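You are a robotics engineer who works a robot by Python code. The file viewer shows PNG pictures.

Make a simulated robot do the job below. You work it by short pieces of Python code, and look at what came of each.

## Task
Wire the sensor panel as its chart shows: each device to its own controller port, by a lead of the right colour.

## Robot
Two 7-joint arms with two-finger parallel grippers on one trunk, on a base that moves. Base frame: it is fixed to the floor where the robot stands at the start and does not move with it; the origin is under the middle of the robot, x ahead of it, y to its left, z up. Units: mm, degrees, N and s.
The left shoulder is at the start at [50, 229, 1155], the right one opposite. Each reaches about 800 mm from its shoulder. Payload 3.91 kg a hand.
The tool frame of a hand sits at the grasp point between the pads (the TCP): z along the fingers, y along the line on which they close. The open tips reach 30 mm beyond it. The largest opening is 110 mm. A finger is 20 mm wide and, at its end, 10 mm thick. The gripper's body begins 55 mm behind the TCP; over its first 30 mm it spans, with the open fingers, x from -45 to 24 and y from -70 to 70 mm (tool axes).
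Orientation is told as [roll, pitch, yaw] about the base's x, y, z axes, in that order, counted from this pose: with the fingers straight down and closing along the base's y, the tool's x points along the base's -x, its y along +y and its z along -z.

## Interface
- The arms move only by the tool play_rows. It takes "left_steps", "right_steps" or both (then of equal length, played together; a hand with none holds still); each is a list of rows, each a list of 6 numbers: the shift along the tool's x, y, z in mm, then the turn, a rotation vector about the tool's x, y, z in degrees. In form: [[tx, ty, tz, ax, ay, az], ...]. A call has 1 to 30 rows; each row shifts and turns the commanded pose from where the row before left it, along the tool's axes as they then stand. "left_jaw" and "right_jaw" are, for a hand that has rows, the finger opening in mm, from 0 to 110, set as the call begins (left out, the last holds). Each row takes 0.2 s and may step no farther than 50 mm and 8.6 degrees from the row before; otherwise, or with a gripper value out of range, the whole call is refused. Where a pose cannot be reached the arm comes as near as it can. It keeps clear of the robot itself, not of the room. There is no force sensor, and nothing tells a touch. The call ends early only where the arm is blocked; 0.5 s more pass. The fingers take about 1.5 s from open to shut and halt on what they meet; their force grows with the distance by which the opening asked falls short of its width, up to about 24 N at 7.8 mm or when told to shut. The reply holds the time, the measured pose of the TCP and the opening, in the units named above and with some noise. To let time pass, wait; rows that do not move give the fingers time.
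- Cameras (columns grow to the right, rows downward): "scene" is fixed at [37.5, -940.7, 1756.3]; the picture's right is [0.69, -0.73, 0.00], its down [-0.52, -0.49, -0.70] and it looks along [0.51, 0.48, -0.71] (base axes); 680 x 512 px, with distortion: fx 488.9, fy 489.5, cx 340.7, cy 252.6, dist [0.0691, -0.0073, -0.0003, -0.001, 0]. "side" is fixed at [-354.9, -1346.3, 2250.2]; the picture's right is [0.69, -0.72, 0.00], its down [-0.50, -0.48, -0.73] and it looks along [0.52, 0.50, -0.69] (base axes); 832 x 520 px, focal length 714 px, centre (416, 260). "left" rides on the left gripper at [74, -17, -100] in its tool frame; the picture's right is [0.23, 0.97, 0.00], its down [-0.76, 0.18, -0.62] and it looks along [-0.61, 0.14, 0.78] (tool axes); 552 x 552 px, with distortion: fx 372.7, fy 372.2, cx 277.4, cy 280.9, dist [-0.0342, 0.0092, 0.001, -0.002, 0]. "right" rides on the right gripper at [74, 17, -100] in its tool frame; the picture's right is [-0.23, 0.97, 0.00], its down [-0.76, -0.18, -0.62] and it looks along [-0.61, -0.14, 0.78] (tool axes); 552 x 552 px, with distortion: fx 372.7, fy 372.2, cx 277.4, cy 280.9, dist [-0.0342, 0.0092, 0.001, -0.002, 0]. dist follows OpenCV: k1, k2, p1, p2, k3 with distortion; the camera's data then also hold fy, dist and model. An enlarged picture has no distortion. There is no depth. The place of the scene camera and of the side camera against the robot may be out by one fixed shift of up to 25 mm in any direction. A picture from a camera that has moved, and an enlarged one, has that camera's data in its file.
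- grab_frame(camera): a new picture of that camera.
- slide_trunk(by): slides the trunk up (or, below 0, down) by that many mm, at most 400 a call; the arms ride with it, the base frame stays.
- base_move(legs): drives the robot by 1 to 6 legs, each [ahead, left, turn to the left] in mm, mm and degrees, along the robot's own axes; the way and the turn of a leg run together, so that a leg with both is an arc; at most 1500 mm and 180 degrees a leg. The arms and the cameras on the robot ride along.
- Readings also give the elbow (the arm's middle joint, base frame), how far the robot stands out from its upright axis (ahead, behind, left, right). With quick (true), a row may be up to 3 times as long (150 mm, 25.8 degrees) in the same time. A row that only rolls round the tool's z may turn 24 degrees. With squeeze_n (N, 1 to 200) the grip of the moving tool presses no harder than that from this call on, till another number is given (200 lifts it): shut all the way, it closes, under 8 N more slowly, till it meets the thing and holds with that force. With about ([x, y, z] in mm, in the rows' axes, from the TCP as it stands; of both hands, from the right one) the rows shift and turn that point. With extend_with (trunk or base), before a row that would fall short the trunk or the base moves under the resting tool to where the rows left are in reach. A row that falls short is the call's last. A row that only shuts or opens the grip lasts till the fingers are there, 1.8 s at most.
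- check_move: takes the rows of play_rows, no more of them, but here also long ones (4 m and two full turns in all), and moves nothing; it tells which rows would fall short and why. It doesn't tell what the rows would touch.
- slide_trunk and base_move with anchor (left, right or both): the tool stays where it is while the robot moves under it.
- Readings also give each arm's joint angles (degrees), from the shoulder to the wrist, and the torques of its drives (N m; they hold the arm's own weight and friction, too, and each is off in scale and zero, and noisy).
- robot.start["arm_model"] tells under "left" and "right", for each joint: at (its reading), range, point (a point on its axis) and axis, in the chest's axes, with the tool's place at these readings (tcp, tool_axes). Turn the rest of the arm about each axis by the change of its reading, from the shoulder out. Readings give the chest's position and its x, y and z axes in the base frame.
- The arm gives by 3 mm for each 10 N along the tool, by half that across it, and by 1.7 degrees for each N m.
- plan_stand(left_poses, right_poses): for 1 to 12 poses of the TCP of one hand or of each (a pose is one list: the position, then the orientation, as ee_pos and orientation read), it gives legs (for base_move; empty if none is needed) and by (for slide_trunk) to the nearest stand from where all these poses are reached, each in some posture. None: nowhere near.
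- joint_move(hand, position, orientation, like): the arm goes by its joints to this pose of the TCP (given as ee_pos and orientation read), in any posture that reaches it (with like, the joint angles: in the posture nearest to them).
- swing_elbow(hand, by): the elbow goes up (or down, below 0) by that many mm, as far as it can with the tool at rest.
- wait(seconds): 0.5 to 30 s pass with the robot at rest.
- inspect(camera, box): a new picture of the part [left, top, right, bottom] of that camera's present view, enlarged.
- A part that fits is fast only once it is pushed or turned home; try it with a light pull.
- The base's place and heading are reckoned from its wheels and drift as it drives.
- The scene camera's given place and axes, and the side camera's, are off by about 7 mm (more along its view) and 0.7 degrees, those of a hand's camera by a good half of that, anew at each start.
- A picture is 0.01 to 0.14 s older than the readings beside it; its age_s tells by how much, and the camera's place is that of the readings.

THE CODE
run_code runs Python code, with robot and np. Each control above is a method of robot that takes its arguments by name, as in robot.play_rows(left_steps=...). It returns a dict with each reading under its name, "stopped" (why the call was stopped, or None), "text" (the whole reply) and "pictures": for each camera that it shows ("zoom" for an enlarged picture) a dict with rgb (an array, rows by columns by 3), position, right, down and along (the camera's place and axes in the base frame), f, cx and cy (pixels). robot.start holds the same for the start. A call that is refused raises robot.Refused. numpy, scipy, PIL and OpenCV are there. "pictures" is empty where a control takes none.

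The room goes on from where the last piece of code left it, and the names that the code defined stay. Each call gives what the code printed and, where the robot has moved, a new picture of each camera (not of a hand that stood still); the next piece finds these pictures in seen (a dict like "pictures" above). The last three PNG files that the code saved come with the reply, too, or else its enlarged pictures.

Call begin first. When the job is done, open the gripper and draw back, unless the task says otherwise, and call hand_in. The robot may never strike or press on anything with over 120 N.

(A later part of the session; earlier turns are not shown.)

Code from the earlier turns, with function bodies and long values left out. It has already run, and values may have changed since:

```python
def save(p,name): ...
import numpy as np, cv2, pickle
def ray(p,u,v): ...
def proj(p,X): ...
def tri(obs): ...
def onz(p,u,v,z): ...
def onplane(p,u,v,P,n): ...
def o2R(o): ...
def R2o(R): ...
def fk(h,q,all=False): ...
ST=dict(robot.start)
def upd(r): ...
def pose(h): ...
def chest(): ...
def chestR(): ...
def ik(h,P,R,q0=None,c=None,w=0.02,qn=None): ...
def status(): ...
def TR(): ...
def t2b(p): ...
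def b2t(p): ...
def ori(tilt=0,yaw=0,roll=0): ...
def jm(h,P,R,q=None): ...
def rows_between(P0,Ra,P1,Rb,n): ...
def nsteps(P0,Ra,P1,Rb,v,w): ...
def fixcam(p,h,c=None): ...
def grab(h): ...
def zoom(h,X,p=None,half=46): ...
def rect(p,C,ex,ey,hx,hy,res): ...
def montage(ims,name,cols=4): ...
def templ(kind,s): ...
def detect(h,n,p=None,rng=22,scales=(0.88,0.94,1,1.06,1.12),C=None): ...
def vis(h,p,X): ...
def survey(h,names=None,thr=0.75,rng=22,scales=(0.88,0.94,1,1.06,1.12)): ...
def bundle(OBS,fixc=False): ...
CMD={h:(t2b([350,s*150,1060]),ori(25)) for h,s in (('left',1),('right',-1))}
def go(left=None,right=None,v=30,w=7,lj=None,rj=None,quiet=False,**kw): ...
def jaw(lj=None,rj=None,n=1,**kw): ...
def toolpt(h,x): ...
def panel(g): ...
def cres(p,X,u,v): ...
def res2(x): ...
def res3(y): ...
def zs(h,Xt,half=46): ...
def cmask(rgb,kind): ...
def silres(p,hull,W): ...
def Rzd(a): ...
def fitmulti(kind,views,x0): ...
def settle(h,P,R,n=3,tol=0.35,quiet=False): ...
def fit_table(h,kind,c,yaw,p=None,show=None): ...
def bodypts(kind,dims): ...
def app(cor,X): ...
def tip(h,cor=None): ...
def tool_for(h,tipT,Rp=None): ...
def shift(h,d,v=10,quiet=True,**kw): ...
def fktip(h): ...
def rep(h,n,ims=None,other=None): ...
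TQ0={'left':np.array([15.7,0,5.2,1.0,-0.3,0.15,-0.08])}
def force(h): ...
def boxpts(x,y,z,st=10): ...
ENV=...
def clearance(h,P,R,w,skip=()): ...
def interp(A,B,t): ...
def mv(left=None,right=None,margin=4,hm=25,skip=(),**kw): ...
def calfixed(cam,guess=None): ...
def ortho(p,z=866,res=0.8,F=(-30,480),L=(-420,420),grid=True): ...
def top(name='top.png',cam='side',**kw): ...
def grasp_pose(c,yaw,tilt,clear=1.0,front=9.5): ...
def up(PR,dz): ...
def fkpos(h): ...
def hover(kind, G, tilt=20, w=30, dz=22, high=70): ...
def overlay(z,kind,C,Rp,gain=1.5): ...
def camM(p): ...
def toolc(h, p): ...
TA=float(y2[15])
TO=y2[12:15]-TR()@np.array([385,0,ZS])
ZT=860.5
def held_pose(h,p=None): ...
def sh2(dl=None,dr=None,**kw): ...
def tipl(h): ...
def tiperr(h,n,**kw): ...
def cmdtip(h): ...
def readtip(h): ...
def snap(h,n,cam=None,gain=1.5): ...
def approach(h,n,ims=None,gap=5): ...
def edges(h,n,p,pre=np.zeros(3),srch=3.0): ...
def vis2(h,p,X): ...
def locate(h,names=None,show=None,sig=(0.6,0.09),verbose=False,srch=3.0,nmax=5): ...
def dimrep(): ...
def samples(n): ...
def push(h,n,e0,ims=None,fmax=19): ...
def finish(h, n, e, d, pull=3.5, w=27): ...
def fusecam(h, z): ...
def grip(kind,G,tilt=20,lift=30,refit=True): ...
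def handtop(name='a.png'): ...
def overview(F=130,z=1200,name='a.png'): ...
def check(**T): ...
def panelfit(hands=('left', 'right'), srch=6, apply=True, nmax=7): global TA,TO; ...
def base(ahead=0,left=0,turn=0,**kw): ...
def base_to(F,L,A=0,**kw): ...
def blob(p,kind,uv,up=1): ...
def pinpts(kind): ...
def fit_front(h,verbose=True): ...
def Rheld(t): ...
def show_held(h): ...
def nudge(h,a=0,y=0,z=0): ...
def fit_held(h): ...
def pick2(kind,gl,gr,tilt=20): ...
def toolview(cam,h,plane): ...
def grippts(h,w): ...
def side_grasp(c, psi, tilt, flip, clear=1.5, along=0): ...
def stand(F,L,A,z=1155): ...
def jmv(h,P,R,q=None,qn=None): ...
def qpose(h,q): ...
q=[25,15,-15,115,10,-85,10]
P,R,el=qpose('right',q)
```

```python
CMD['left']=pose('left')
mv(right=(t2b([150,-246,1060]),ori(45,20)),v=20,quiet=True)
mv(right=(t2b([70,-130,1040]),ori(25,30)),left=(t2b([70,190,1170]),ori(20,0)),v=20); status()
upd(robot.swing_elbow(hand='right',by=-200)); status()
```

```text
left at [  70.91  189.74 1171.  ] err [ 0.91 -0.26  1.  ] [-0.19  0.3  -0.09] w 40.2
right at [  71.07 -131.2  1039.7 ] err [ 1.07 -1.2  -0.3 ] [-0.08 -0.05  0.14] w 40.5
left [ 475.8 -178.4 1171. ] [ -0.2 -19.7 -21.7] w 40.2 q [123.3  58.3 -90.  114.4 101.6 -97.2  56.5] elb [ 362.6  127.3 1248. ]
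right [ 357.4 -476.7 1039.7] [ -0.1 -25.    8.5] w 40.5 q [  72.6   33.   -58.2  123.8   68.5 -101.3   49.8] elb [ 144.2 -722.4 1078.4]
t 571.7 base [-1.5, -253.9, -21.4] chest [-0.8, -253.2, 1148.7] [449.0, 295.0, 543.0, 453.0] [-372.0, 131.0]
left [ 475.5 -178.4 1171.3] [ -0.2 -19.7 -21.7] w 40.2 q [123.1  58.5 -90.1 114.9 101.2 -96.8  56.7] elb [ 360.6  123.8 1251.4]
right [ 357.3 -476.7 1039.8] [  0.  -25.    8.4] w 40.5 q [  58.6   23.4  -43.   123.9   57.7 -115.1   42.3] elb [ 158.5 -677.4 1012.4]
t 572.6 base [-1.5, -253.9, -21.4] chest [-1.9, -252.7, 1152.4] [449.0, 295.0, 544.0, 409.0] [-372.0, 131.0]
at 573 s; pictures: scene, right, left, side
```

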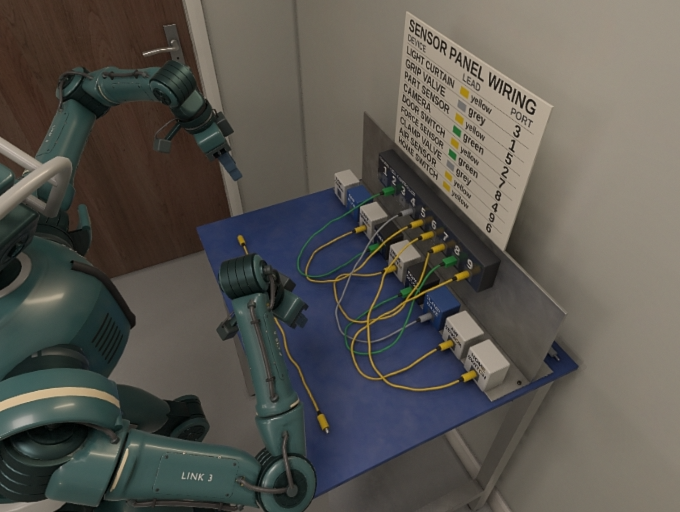

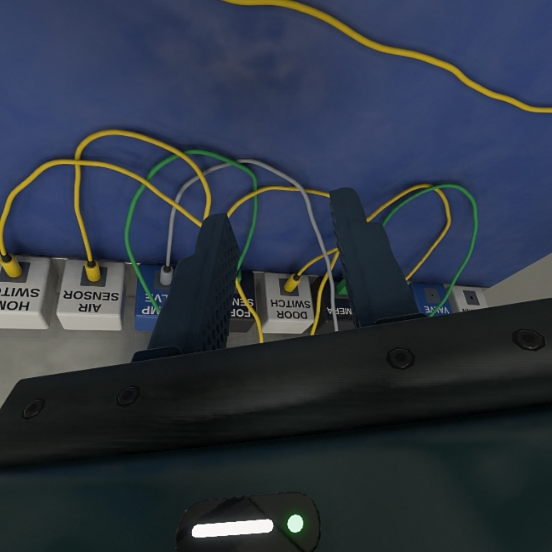

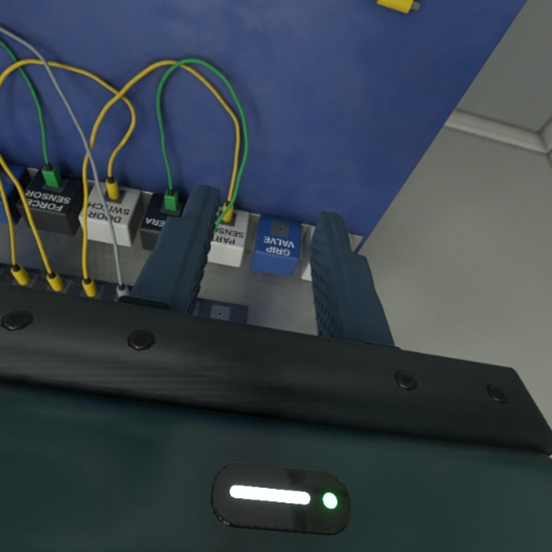

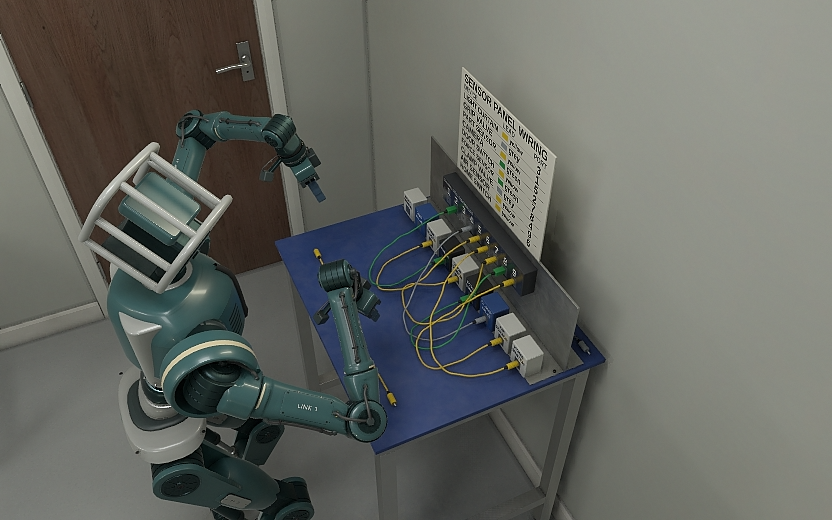

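```python
base_to(-345,-740,0); status()
for h in('left','right'):
    p=fixcam(grab(h),h); im=p['rgb'].copy()
    for X in([-15,-382,860],[605,-382,860],[605,-1222,860],[-25,-1222,860],[490,-372,1100],[572,-330,867],[598,-800,0]):
        if (t2b(X)-p['position'])@p['along']>20:
            u,v=proj(p,t2b(X))
            if 0<u<552 and 0<v<552: cv2.drawMarker(im,(int(u),int(v)),(255,0,0),cv2.MARKER_CROSS,10,1)
    globals()['im_'+h]=im
montage([im_left,im_right],'a.png',2)
```

```text
base in table frame [-347.14 -729.39] -0.12
left [ 226.4 -806.4 1170.9] [ -0.4 -19.8 -21.9] w 40.2 q [123.1  58.5 -90.1 114.8 101.3 -96.8  56.7] elb [ 113.5 -501.9 1249. ]
right [  106.7 -1103.8  1038.2] [ -0.1 -25.    8.1] w 40.5 q [  58.7   23.4  -43.2  124.    57.7 -115.    42.4] elb [  -91.1 -1308.7  1018. ]
t 579.4 base [-252.2, -878.1, -21.8] chest [-251.2, -879.7, 1152.3] [449.0, 295.0, 544.0, 409.0] [-373.0, 130.0]
at 579 s; pictures: scene, right, left, side, a.png
```

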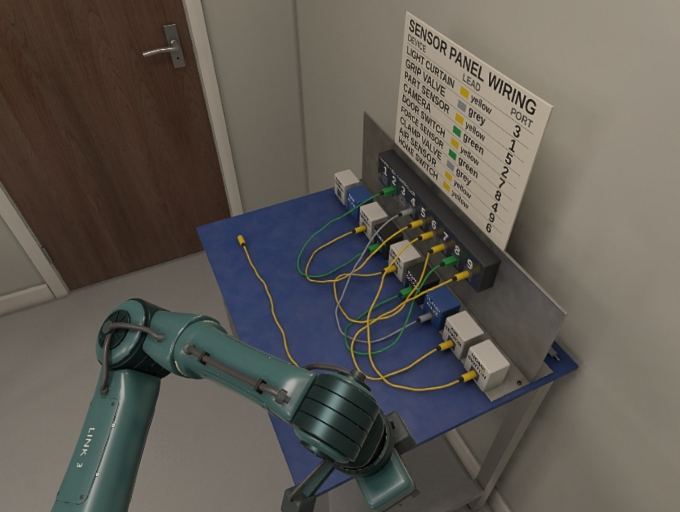

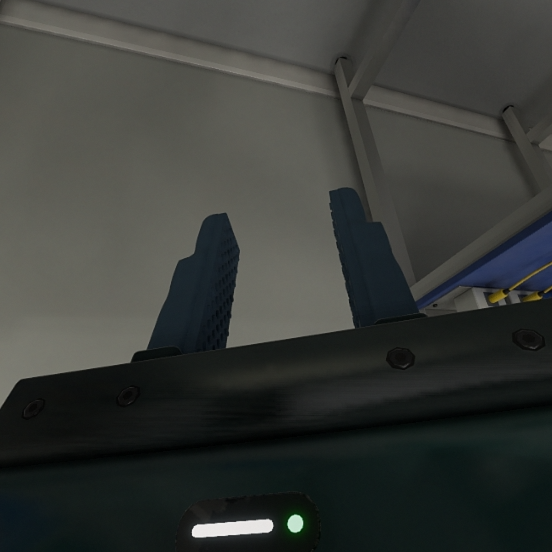

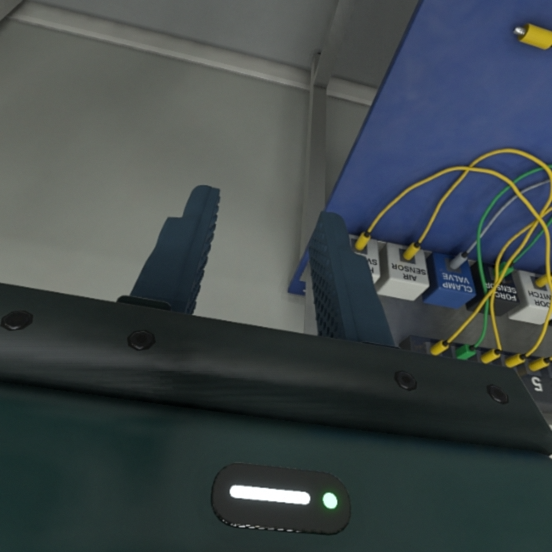

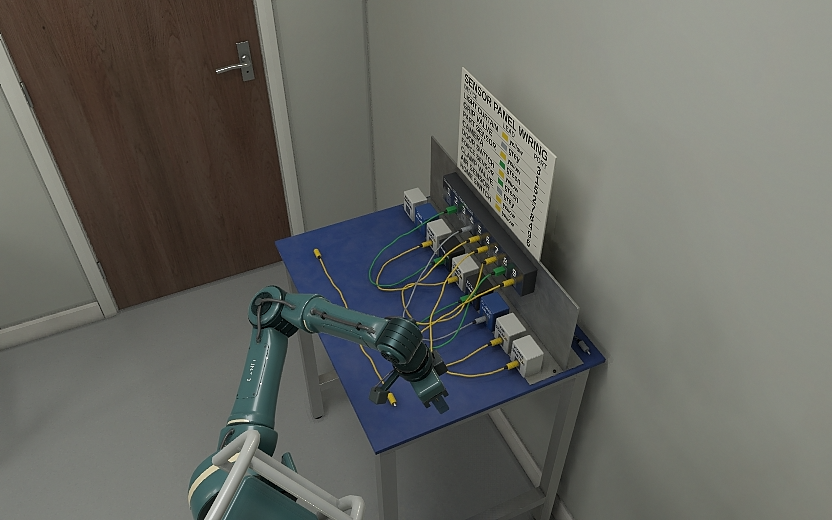

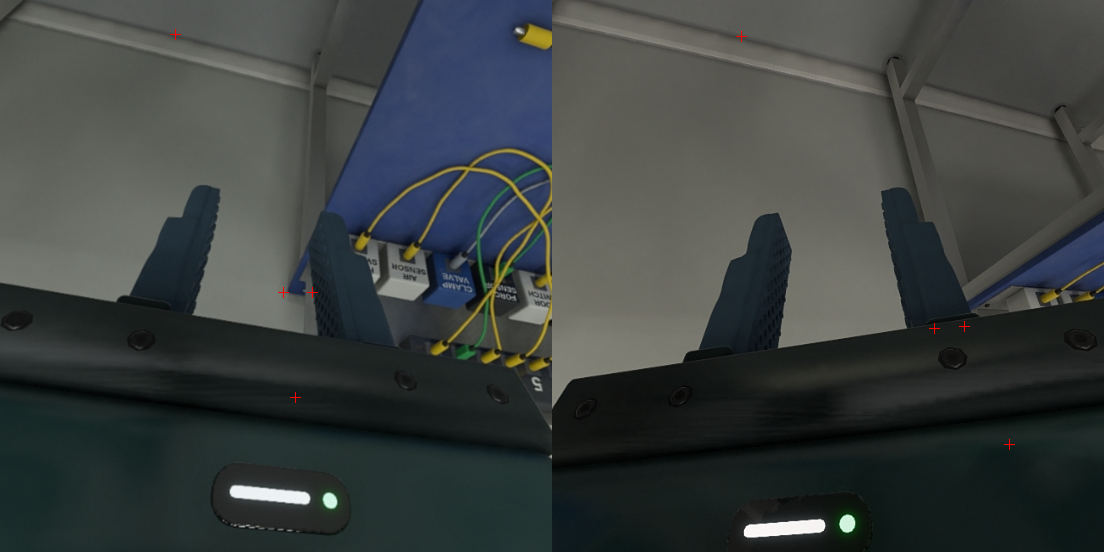

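```python
base_to(0,-740,0); status()
mv(left=(t2b([400,-470,1150]),ori(35,55)),lj=110,v=20); upd(robot.wait(seconds=0.5))
W1=fixcam(grab('left'),'left')
MARK={'corner':[605,-382,860.5],'plate top':[487,-371,1100],'plate bot':[487,-371,863.5],'bp back':[547,-371,863.5],'bp front':[385,-371,863.5],'plug':[574,-330,867.5]}
def marked(p):
    im=p['rgb'].copy()
    for X in MARK.values():
        if (t2b(X)-p['position'])@p['along']>20:
            u,v=proj(p,t2b(X))
            if 0<u<im.shape[1] and 0<v<im.shape[0]: cv2.drawMarker(im,(int(round(u)),int(round(v))),(255,0,0),cv2.MARKER_CROSS,8,1)
    return im
montage([cv2.resize(marked(W1),None,fx=2,fy=2)],'a.png'); status()
```

```text
base in table frame [  -2.33 -742.44] 0.68
left [ 541.6 -939.5 1171.7] [ -0.3 -19.9 -21.5] w 40.2 q [123.1  58.5 -90.1 114.8 101.3 -96.8  56.7] elb [ 426.5 -637.  1251.1]
right [  424.7 -1236.5  1039.4] [ -0.1 -25.    8.7] w 40.5 q [  58.7   23.4  -43.2  124.    57.7 -115.    42.4] elb [  226.5 -1443.5  1014.6]
t 582.3 base [63.4, -1017.6, -21.0] chest [64.3, -1015.2, 1151.3] [449.0, 295.0, 544.0, 409.0] [-373.0, 130.0]
left at [ 402.03 -469.47 1149.4 ] err [ 2.03  0.53 -0.6 ] [-0.22 -0.14  0.01] w 110.1
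left [ 539.9 -913.4 1149.4] [  0.  -34.8  33.3] w 110.1 q [ 136.1   48.  -111.3  121.4   92.3 -105.2  117.7] elb [ 419.8 -674.3 1306. ]
right [  424.8 -1236.5  1039.5] [ -0.1 -25.    8.7] w 40.5 q [  58.8   23.4  -43.1  123.9   57.9 -115.1   42.4] elb [  229.8 -1439.7  1013. ]
t 585.0 base [63.5, -1017.7, -21.0] chest [64.9, -1015.9, 1151.4] [473.0, 295.0, 514.0, 408.0] [-373.0, 130.0]
at 585 s; pictures: scene, right, left, side, a.png
```

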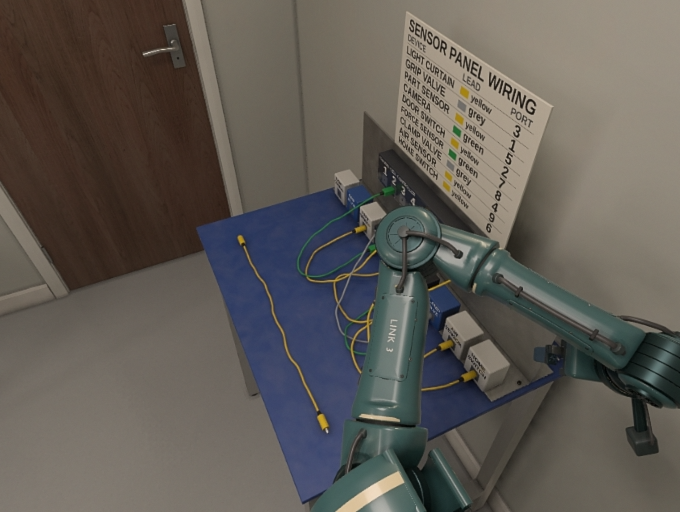

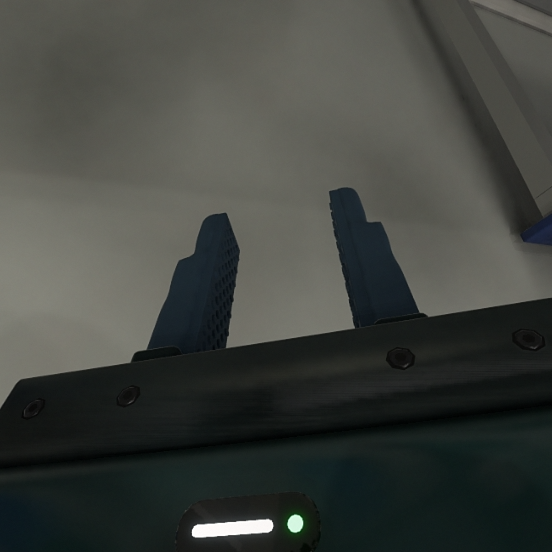

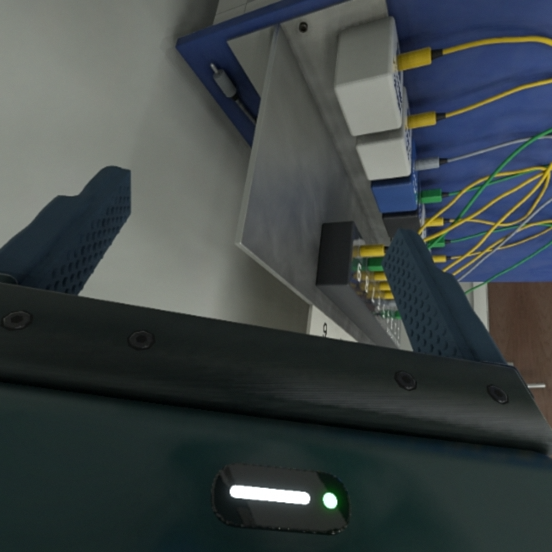

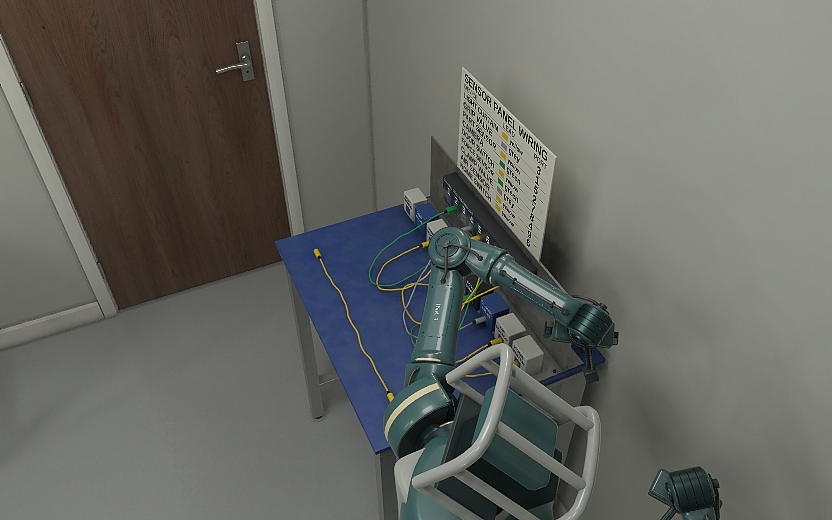

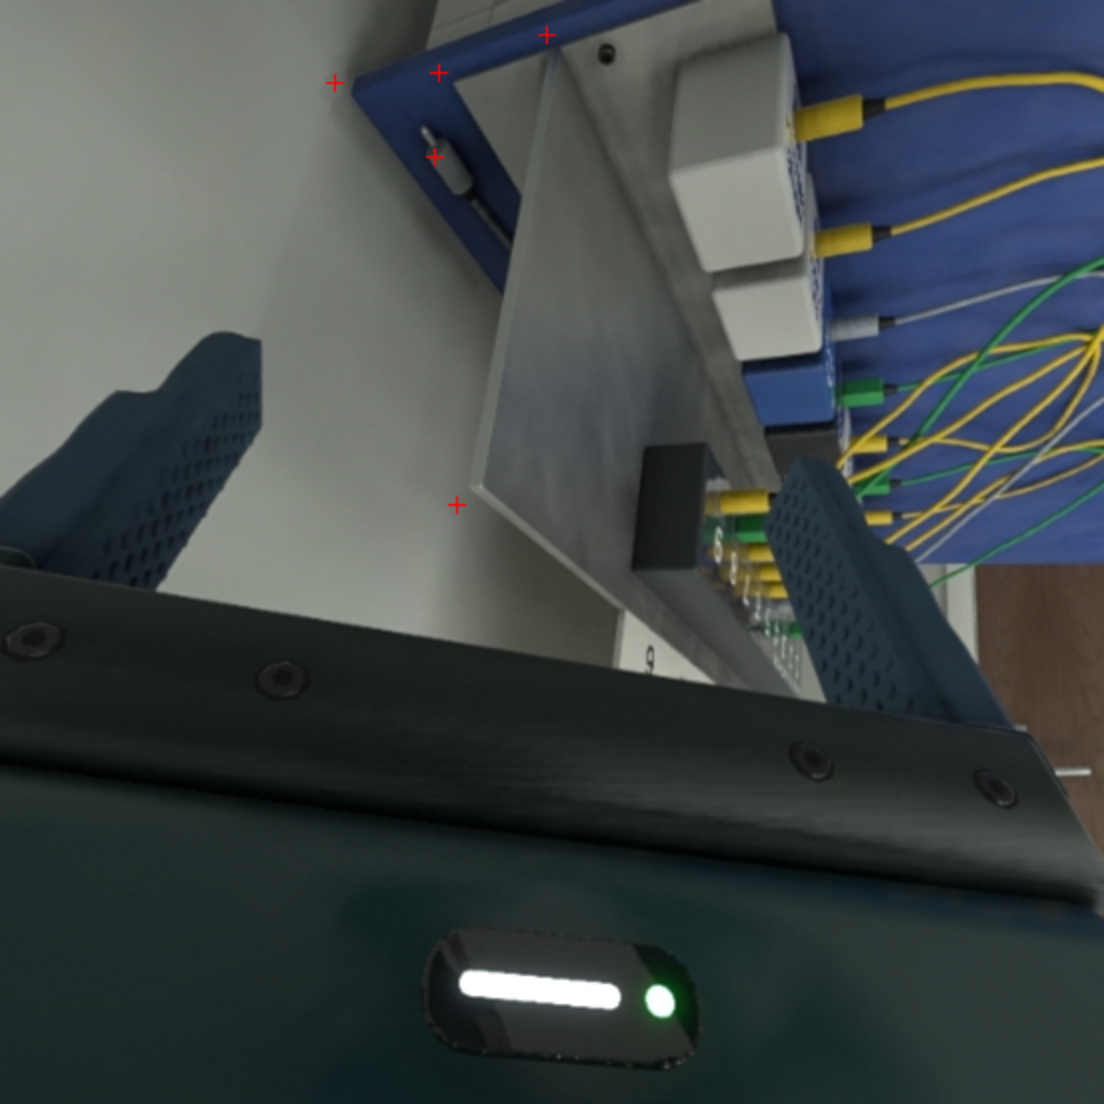

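```python
def zbox(h,u,v,half=46):
    u=int(np.clip(u,half,552-half));v=int(np.clip(v,half,552-half)); return fixcam(robot.inspect(camera=h,box=[u-half,v-half,u+half,v+half])['pictures']['zoom'],h)
Z1=zbox('left',235,60,70); Z1b=zbox('left',240,244,46)
mv(left=(t2b([510,-450,1040]),ori(45,80)),lj=70,v=15,margin=15); upd(robot.wait(seconds=0.5))
W2=fixcam(grab('left'),'left'); u,v=proj(W2,t2b([548,-350,865])); Z2=zbox('left',u,v,110)
montage([Z1['rgb'],Z2['rgb']],'a.png',2); status()
```

```text
left at [ 510.78 -450.13 1038.6 ] err [ 0.78 -0.13 -1.4 ] [ 0.02  0.14 -0.08] w 69.7
left [ 648.2 -935.6 1038.8] [  0.2 -44.9  58.2] w 69.7 q [ 117.3   29.3 -125.    93.3   81.5 -101.2  134.3] elb [ 479.2 -783.5 1268.7]
right [  424.8 -1236.5  1039.5] [ -0.1 -25.    8.7] w 40.5 q [  58.7   23.4  -43.2  124.    57.7 -115.    42.4] elb [  229.8 -1439.7  1013. ]
t 588.1 base [63.5, -1017.7, -21.0] chest [65.0, -1016.0, 1153.2] [567.0, 295.0, 440.0, 409.0] [-373.0, 130.0]
at 588 s; pictures: scene, left, side, a.png
```

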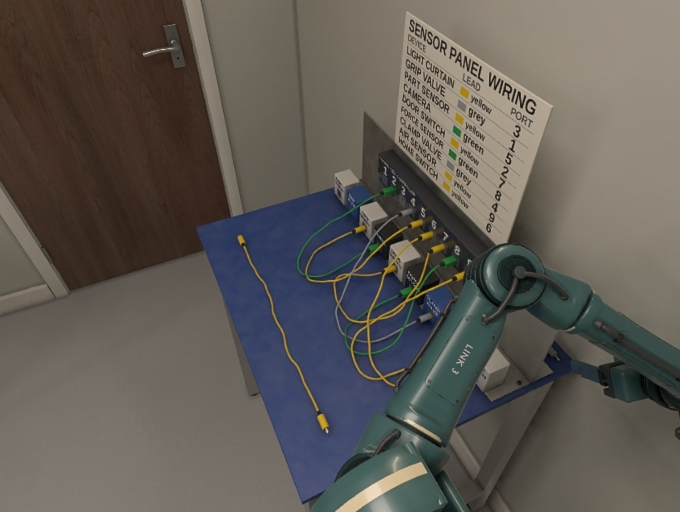

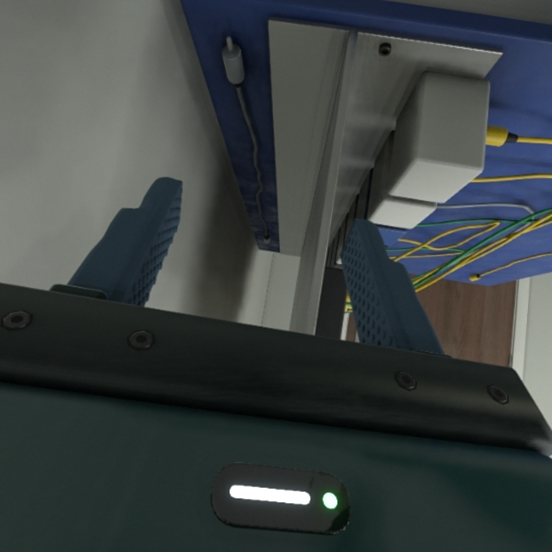

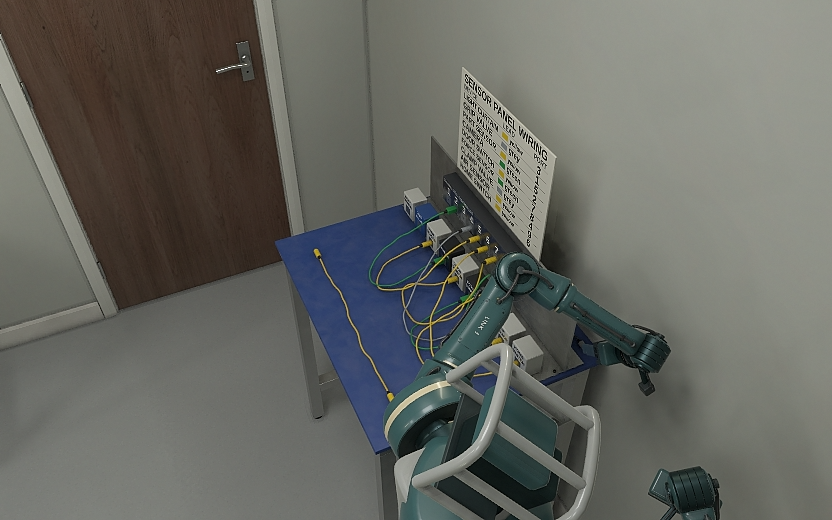

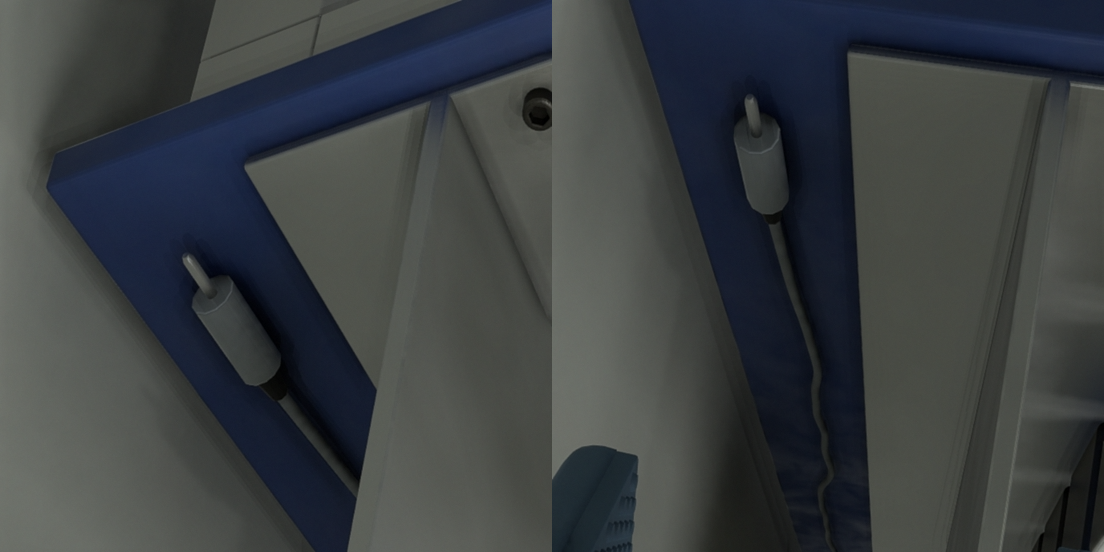

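```python
for nm,obs in {'pin tip':[(Z1,187,258),(Z2,198,99)],'pin root':[(Z1,211,293),(Z2,204,133)],'bp corner':[(Z1,245,165),(Z2,296,53)],'plate back bot':[(Z1,430,101),(Z2,499,79)],'plate front bot':[(Z1,450,95),(Z2,518,84)]}.items():
    X,e_=tri(obs); print(nm,b2t(X),e_)
print('table corner',b2t(onz(Z1,47,190,860.5)),'back edge',b2t(onz(Z1,315,550,860.5)),b2t(onz(Z2,78,0,860.5)),b2t(onz(Z2,243,550,860.5)))
print('bp edge far',b2t(onz(Z2,320,550,863)),b2t(onz(W2,280,252,863)),'bp front corner',b2t(onz(W2,503,52,863)),'far plug',b2t(onz(W2,266,240,867)))
print('plate top',b2t(onplane(W1,240,244,t2b([481,0,0]),TR()[:,0])))
# wall by plane sweep
def hp(p,Fw,z0=1000,L0=-330):
    im=rect(p,t2b([Fw,L0,z0]),TR()[:,1],[0,0,-1],110,75,1.0).astype(np.float32).mean(2); return cv2.GaussianBlur(im,(0,0),2)-cv2.GaussianBlur(im,(0,0),9)
A=[np.clip(hp(p,605,960,-250)*40+128,0,255).astype(np.uint8) for p in(W1,W2)]
montage([cv2.resize(np.dstack([a]*3),None,fx=2,fy=2) for a in A],'a.png',2)
```

```text
pin tip [ 570.78 -346.43  867.05] [0.04 0.04]
pin root [ 570.44 -334.59  867.68] [0.25 0.25]
bp corner [ 542.3  -362.91  863.3 ] [0.33 0.33]
plate back bot [ 488.14 -363.71  863.89] [0.1 0.1]
plate front bot [ 482.88 -363.49  864.16] [0.3 0.3]
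table corner [ 601.06 -372.36  860.5 ] back edge [ 600.25 -221.38  860.5 ] [ 601.28 -366.94  860.5 ] [604.24 125.14 860.5 ]
bp edge far [540.89  84.68 863.  ] [539.59 372.97 863.  ] bp front corner [ 388.03 -363.78  863.  ] far plug [570.36 246.51 867.  ]
plate top [ 481.   -366.51 1092.26]
at 588 s; pictures: a.png
```

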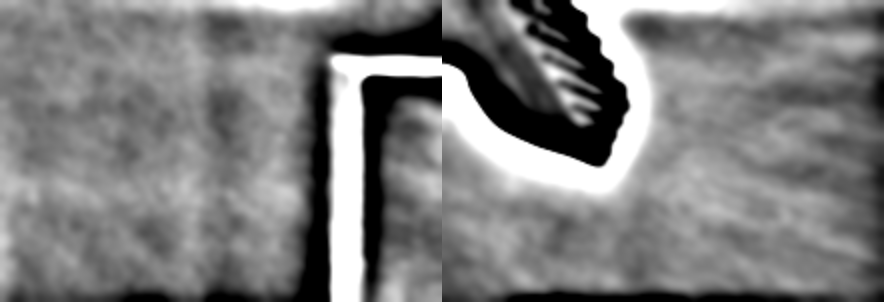

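```python
TO_saved=(TO.copy(),TA)
TO=TO+TR()@np.array([-5,8,0.])
ENV['table']=([-15,-381,780],[606,381,860.5]); ENV['plate']=([487.5,-372,860],[493.5,372,1100]); ENV['wall']=([607,-2000,0],[700,2000,2500]); ENV['bench']=([-30,-1900,0],[610,-1215,1100])
HP=np.array([575.4,-328.6])
res=[]
for tilt in(65,70,75):
    for psi in(18,20,22,24):
        for al in(0,3):
            for dF in(0,-2,-4):
                P,R=side_grasp(HP+[dF,0],psi,tilt,1,along=al); res.append((clearance('left',P,R,32,skip=('table','baseplate')),tilt,psi,al,dF))
for r_ in sorted(res,key=lambda r:-r[0][0])[:12]: print(r_)
mv(left=(t2b([470,-490,1040]),ori(60,75)),lj=32,v=15)
P,R=CMD['left']
for k in range(2):
    R=R@Rzd(90); mv(left=(P,R),w=8,quiet=True)
status()
```

```text
((6.1, 'body', 'plate'), 75, 20, 0, -4)
((6.0, 'body', 'wall'), 75, 20, 0, -2)
((4.9, 'body', 'wall'), 75, 18, 0, -4)
((4.7, 'body', 'plate'), 75, 20, 3, -2)
((4.2, 'body', 'plate'), 70, 20, 0, -2)
((4.2, 'body', 'plate'), 75, 22, 0, 0)
((4.0, 'body', 'wall'), 75, 18, 3, -4)
((4.0, 'body', 'wall'), 75, 20, 0, 0)
((3.8, 'body', 'plate'), 70, 22, 0, 0)
((3.8, 'body', 'plate'), 75, 22, 3, 0)
((3.7, 'body', 'plate'), 70, 22, 3, 0)
((3.5, 'body', 'plate'), 75, 20, 3, -4)
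left at [ 470.18 -488.52 1039.8 ] err [ 0.18  1.48 -0.2 ] [ 0.21 -0.   -0.14] w 31.8
left [ 594.4 -946.6 1039.4] [  -0.2   60.2 -126.9] w 31.8 q [ 123.9   17.3 -136.1  105.9   83.5 -102.6  -31.8] elb [ 465.  -836.  1306.7]
right [  424.8 -1236.5  1039.5] [ -0.1 -25.    8.7] w 40.5 q [  58.6   23.5  -43.3  124.    57.6 -114.9   42.3] elb [  227.8 -1441.6  1014.1]
t 594.9 base [63.5, -1017.7, -21.0] chest [65.6, -1015.2, 1152.7] [514.0, 295.0, 374.0, 409.0] [-373.0, 130.0]
at 595 s; pictures: scene, left, side
```

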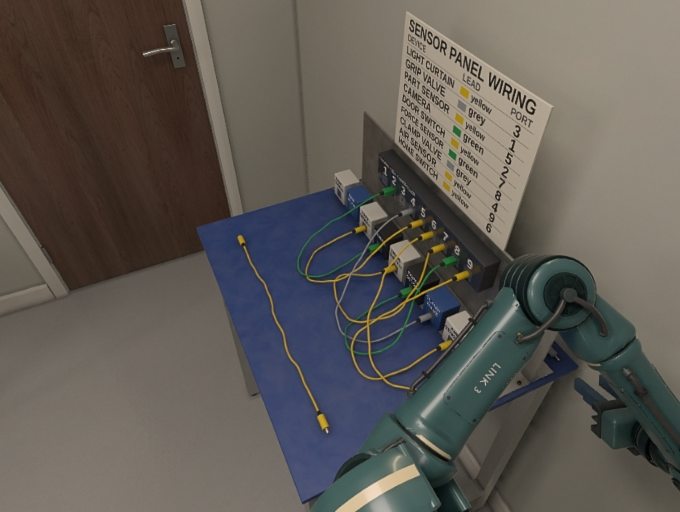

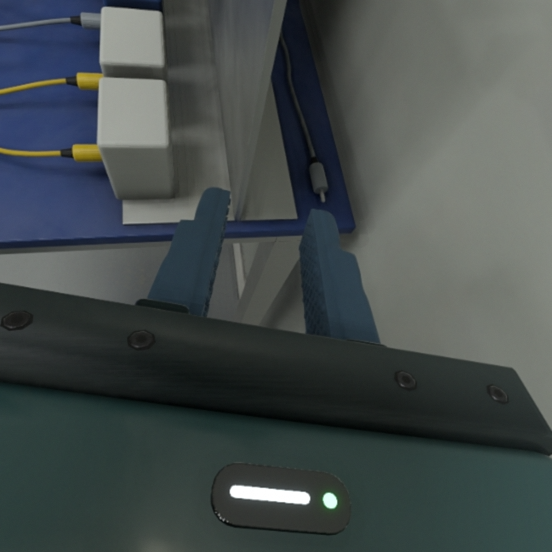

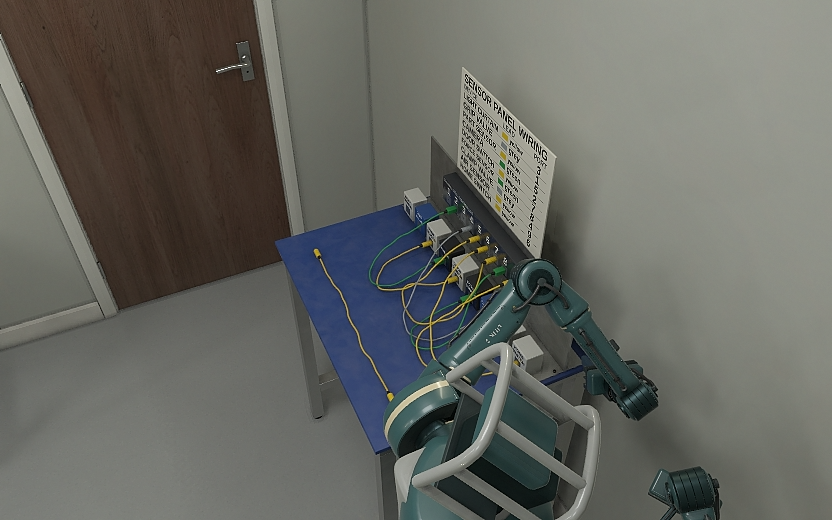

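```python
GP=side_grasp(HP+[-2,0],20,75,1,along=0)
def offs(PR,d): return (PR[0]+TR()@np.array(d,float),PR[1])
check(left=offs(GP,[-15,-90,50]))
mv(left=offs(GP,[-15,-90,50]),v=15); status()
mv(left=offs(GP,[-2,-35,22]),v=10); upd(robot.wait(seconds=0.5))
c,im=fit_table('left','g',HP,-90)
W3=fixcam(grab('left'),'left')
MARK={'corner':[606,-381,860.5],'plate back bot':[493.2,-371.6,863.5],'bp back':[547.3,-371,863.5]}
montage([im,marked(W3)],'a.png',2); print('TQ',ST['left_joint torques'])
```

```text
every row is in reach
left at [ 548.33 -442.83  928.8 ] err [-1.05  0.57 -0.62] [0.02 0.33 0.14] w 31.8
left [ 684.1 -933.3  928.8] [  -1.2   74.9 -132.7] w 31.8 q [  99.6   15.2 -140.1   84.3   56.5 -102.8  -35.9] elb [ 500.8 -863.  1189.2]
right [  424.8 -1236.5  1039.4] [ -0.1 -25.    8.7] w 40.5 q [  58.9   23.3  -43.1  123.9   58.  -115.2   42.4] elb [  228.2 -1442.   1011.5]
t 597.9 base [63.5, -1017.7, -21.0] chest [65.7, -1013.8, 1150.8] [585.0, 295.0, 369.0, 408.0] [-373.0, 130.0]
left at [ 561.57 -388.71  899.7 ] err [-0.8  -0.31 -1.72] [0.02 0.35 0.23] w 31.8
left plug [ 575.97 -328.94  -89.32] rms 0.7
TQ [15.24, 0.14, 3.75, -1.23, -0.67, -0.74, -0.08]
at 600 s; pictures: scene, left, side, a.png
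```

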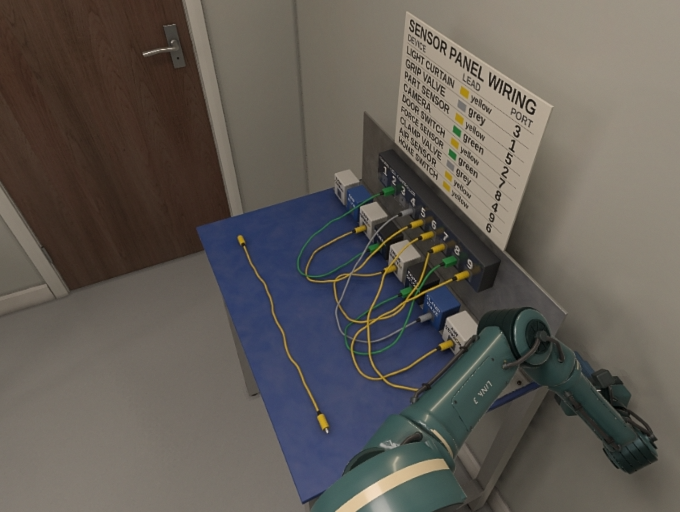

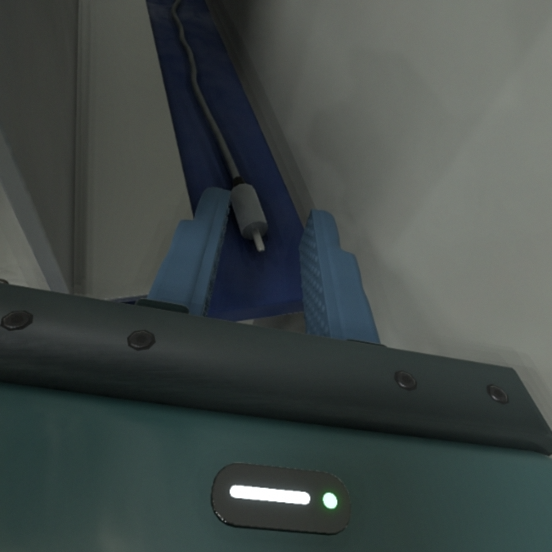

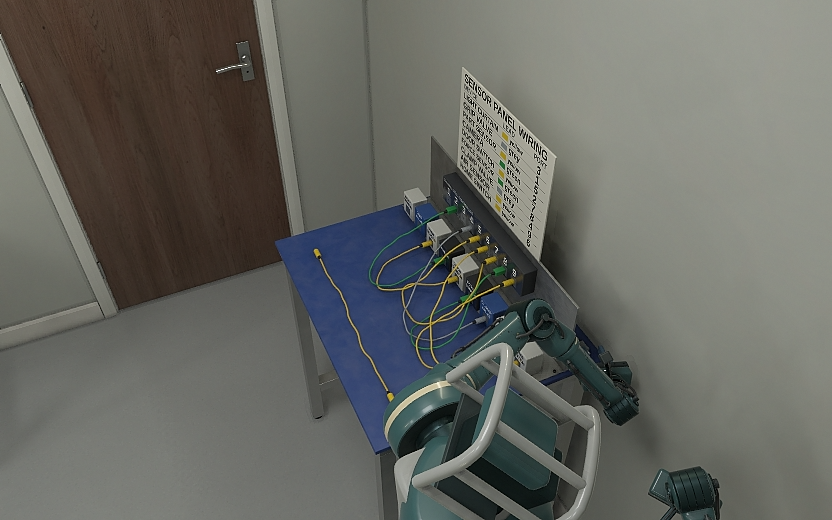

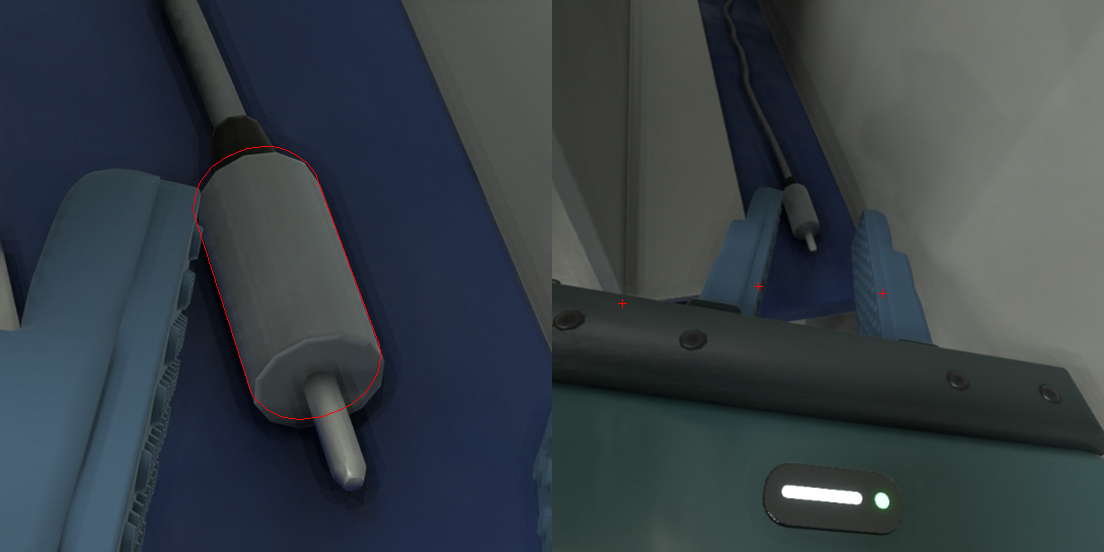

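```python
TQ0['left']=np.array(ST['left_joint torques'])
mv(left=offs(GP,[0.5,0,20]),v=6,margin=3,skip=('table','baseplate')); print('F',force('left'))
mv(left=offs(GP,[0.5,0,7]),v=4,margin=3,skip=('table','baseplate')); print('F',force('left'))
mv(left=offs(GP,[0.5,0,1.2]),v=3,margin=3,skip=('table','baseplate')); print('F',force('left'))
z=zs('left',[HP[0],HP[1],867],half=60); ims=[z['rgb']]
assert np.linalg.norm(force('left'))<8
jaw(lj=0); upd(robot.wait(seconds=0.5)); print('F',force('left')); ims.append(zs('left',[HP[0],HP[1],867],half=60)['rgb']); montage(ims,'a.png',2)
```

```text
left at [ 565.42 -352.09  897.7 ] err [ 0.55  1.3  -1.72] [0.01 0.3  0.14] w 31.8
F [ 0.35  0.53 -0.36]
left at [ 565.38 -353.62  884.4 ] err [ 0.51 -0.22 -2.02] [0.01 0.3  0.24] w 31.8
F [ 0.27  0.21 -0.58]
left at [ 565.05 -352.24  879.7 ] err [ 0.18  1.16 -0.92] [0.03 0.38 0.33] w 31.8
F [ 0.3   0.13 -0.59]
widths 12.8 40.5
F [ 0.3   0.24 -0.77]
at 605 s; pictures: scene, left, side, a.png
```

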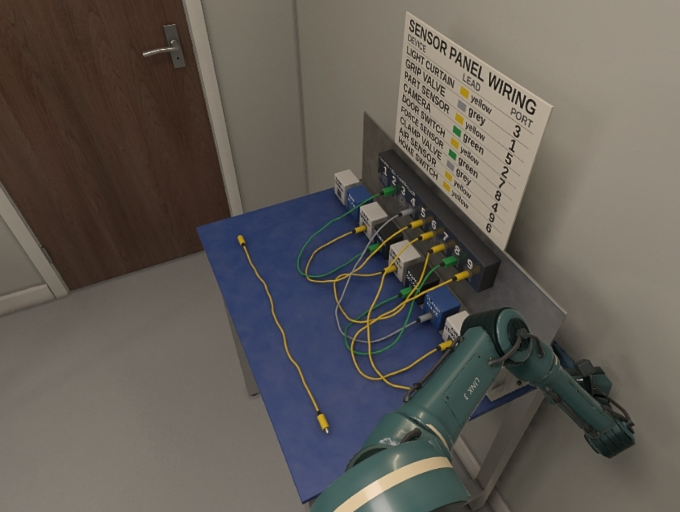

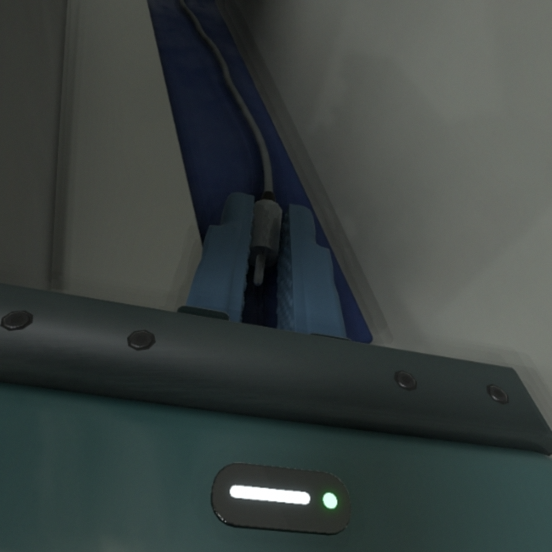

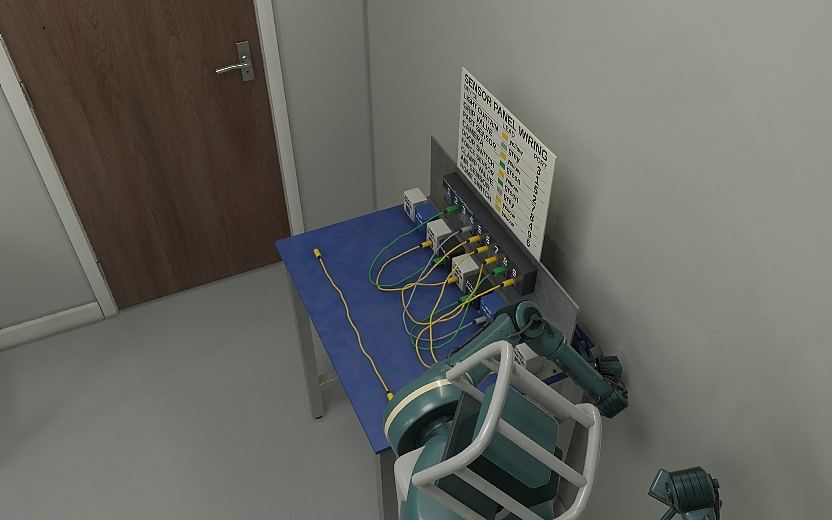

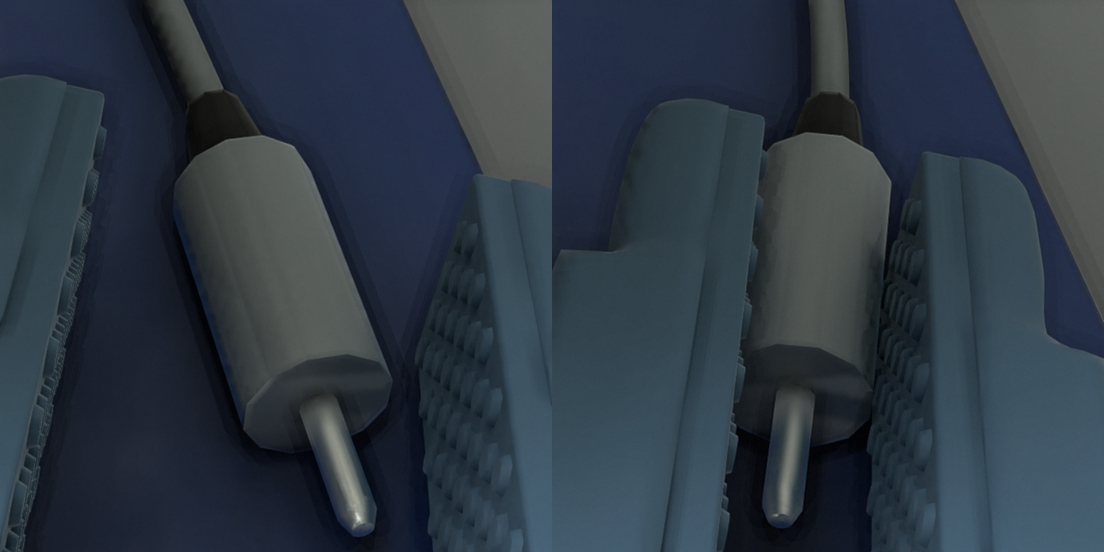

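```python
sh2(dl=[0,0,25],v=6,margin=3,skip=('table','baseplate'),quiet=True)
sh2(dl=[-8,-90,25],v=12,margin=3,quiet=True)
def Rflip(tilt,psi): return ori(tilt,90-psi)@np.diag([-1.,-1,1])
mv(left=(t2b([535,-440,1130]),Rflip(70,20)),v=15); status()
ims=[grab('left')['rgb']]
check(left=(t2b([530,-400,1480]),Rflip(80,20)))
montage(ims,'a.png')
```

```text
left at [ 534.11 -439.01 1127.6 ] err [-0.89  0.99 -2.4 ] [ 0.27  0.15 -0.16] w 12.7
left [ 672.3 -924.5 1127.6] [  -0.7   70.2 -132.5] w 12.7 q [ 117.6   29.8 -120.9   97.4   56.  -115.8  -57.8] elb [ 478.2 -777.5 1274.1]
right [  424.9 -1236.5  1039.5] [ -0.1 -25.    8.7] w 40.5 q [  58.    23.7  -43.5  124.2   57.1 -114.4   42.1] elb [  225.4 -1442.1  1016.9]
t 611.9 base [63.5, -1017.6, -21.0] chest [65.7, -1015.7, 1157.9] [571.0, 295.0, 439.0, 410.0] [-378.0, 125.0]
every row is in reach
at 612 s; pictures: scene, left, side, a.png
```

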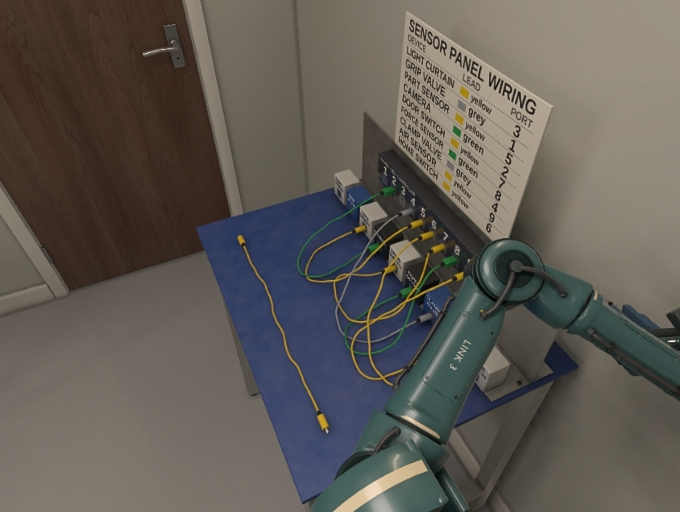

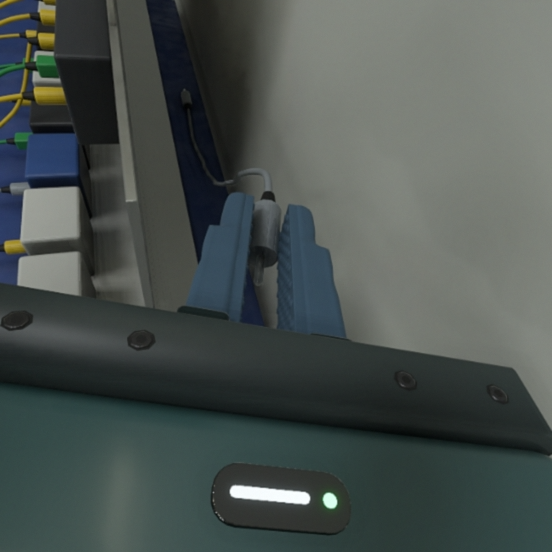

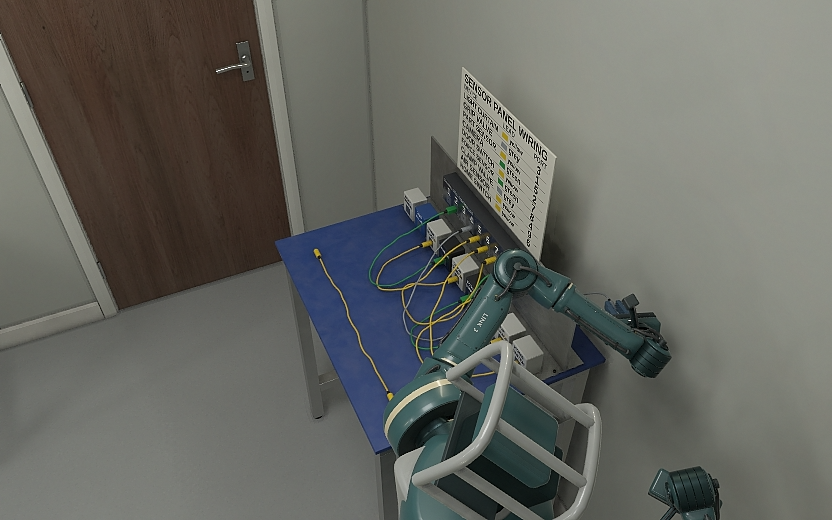

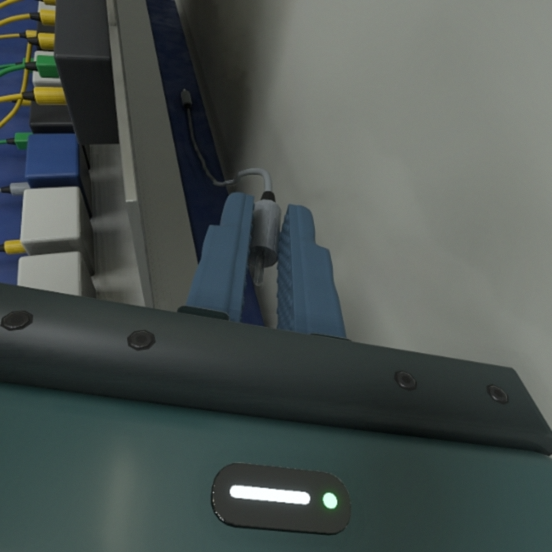

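```python
mv(left=(t2b([520,-410,1300]),Rflip(75,30)),v=14); ims=[grab('left')['rgb']]
mv(left=(t2b([510,-395,1470]),Rflip(80,35)),v=10); upd(robot.wait(seconds=1.5)); status()
ims.append(grab('left')['rgb']); montage(ims,'a.png',2)
```

```text
left at [ 519.93 -409.02 1299.1 ] err [-0.07  0.98 -0.9 ] [0.03 0.25 0.05] w 12.7
left at [ 509.71 -394.68 1468.1 ] err [-0.29  0.32 -1.9 ] [-0.08 -0.11  0.39] w 12.7
left [ 666.2 -873.8 1467.6] [   0.7   80.  -145.6] w 12.7 q [ 152.1   31.4 -118.9   79.9   55.7 -100.  -106.4] elb [ 375.9 -730.8 1395.8]
right [  424.8 -1236.5  1039.4] [ -0.1 -25.    8.7] w 40.5 q [  58.    23.7  -43.5  124.2   57.1 -114.4   42.1] elb [  225.8 -1439.4  1015.3]
t 620.9 base [63.5, -1017.7, -21.0] chest [65.9, -1014.5, 1157.7] [542.0, 295.0, 450.0, 410.0] [-378.0, 125.0]
at 621 s; pictures: scene, left, side, a.png
```

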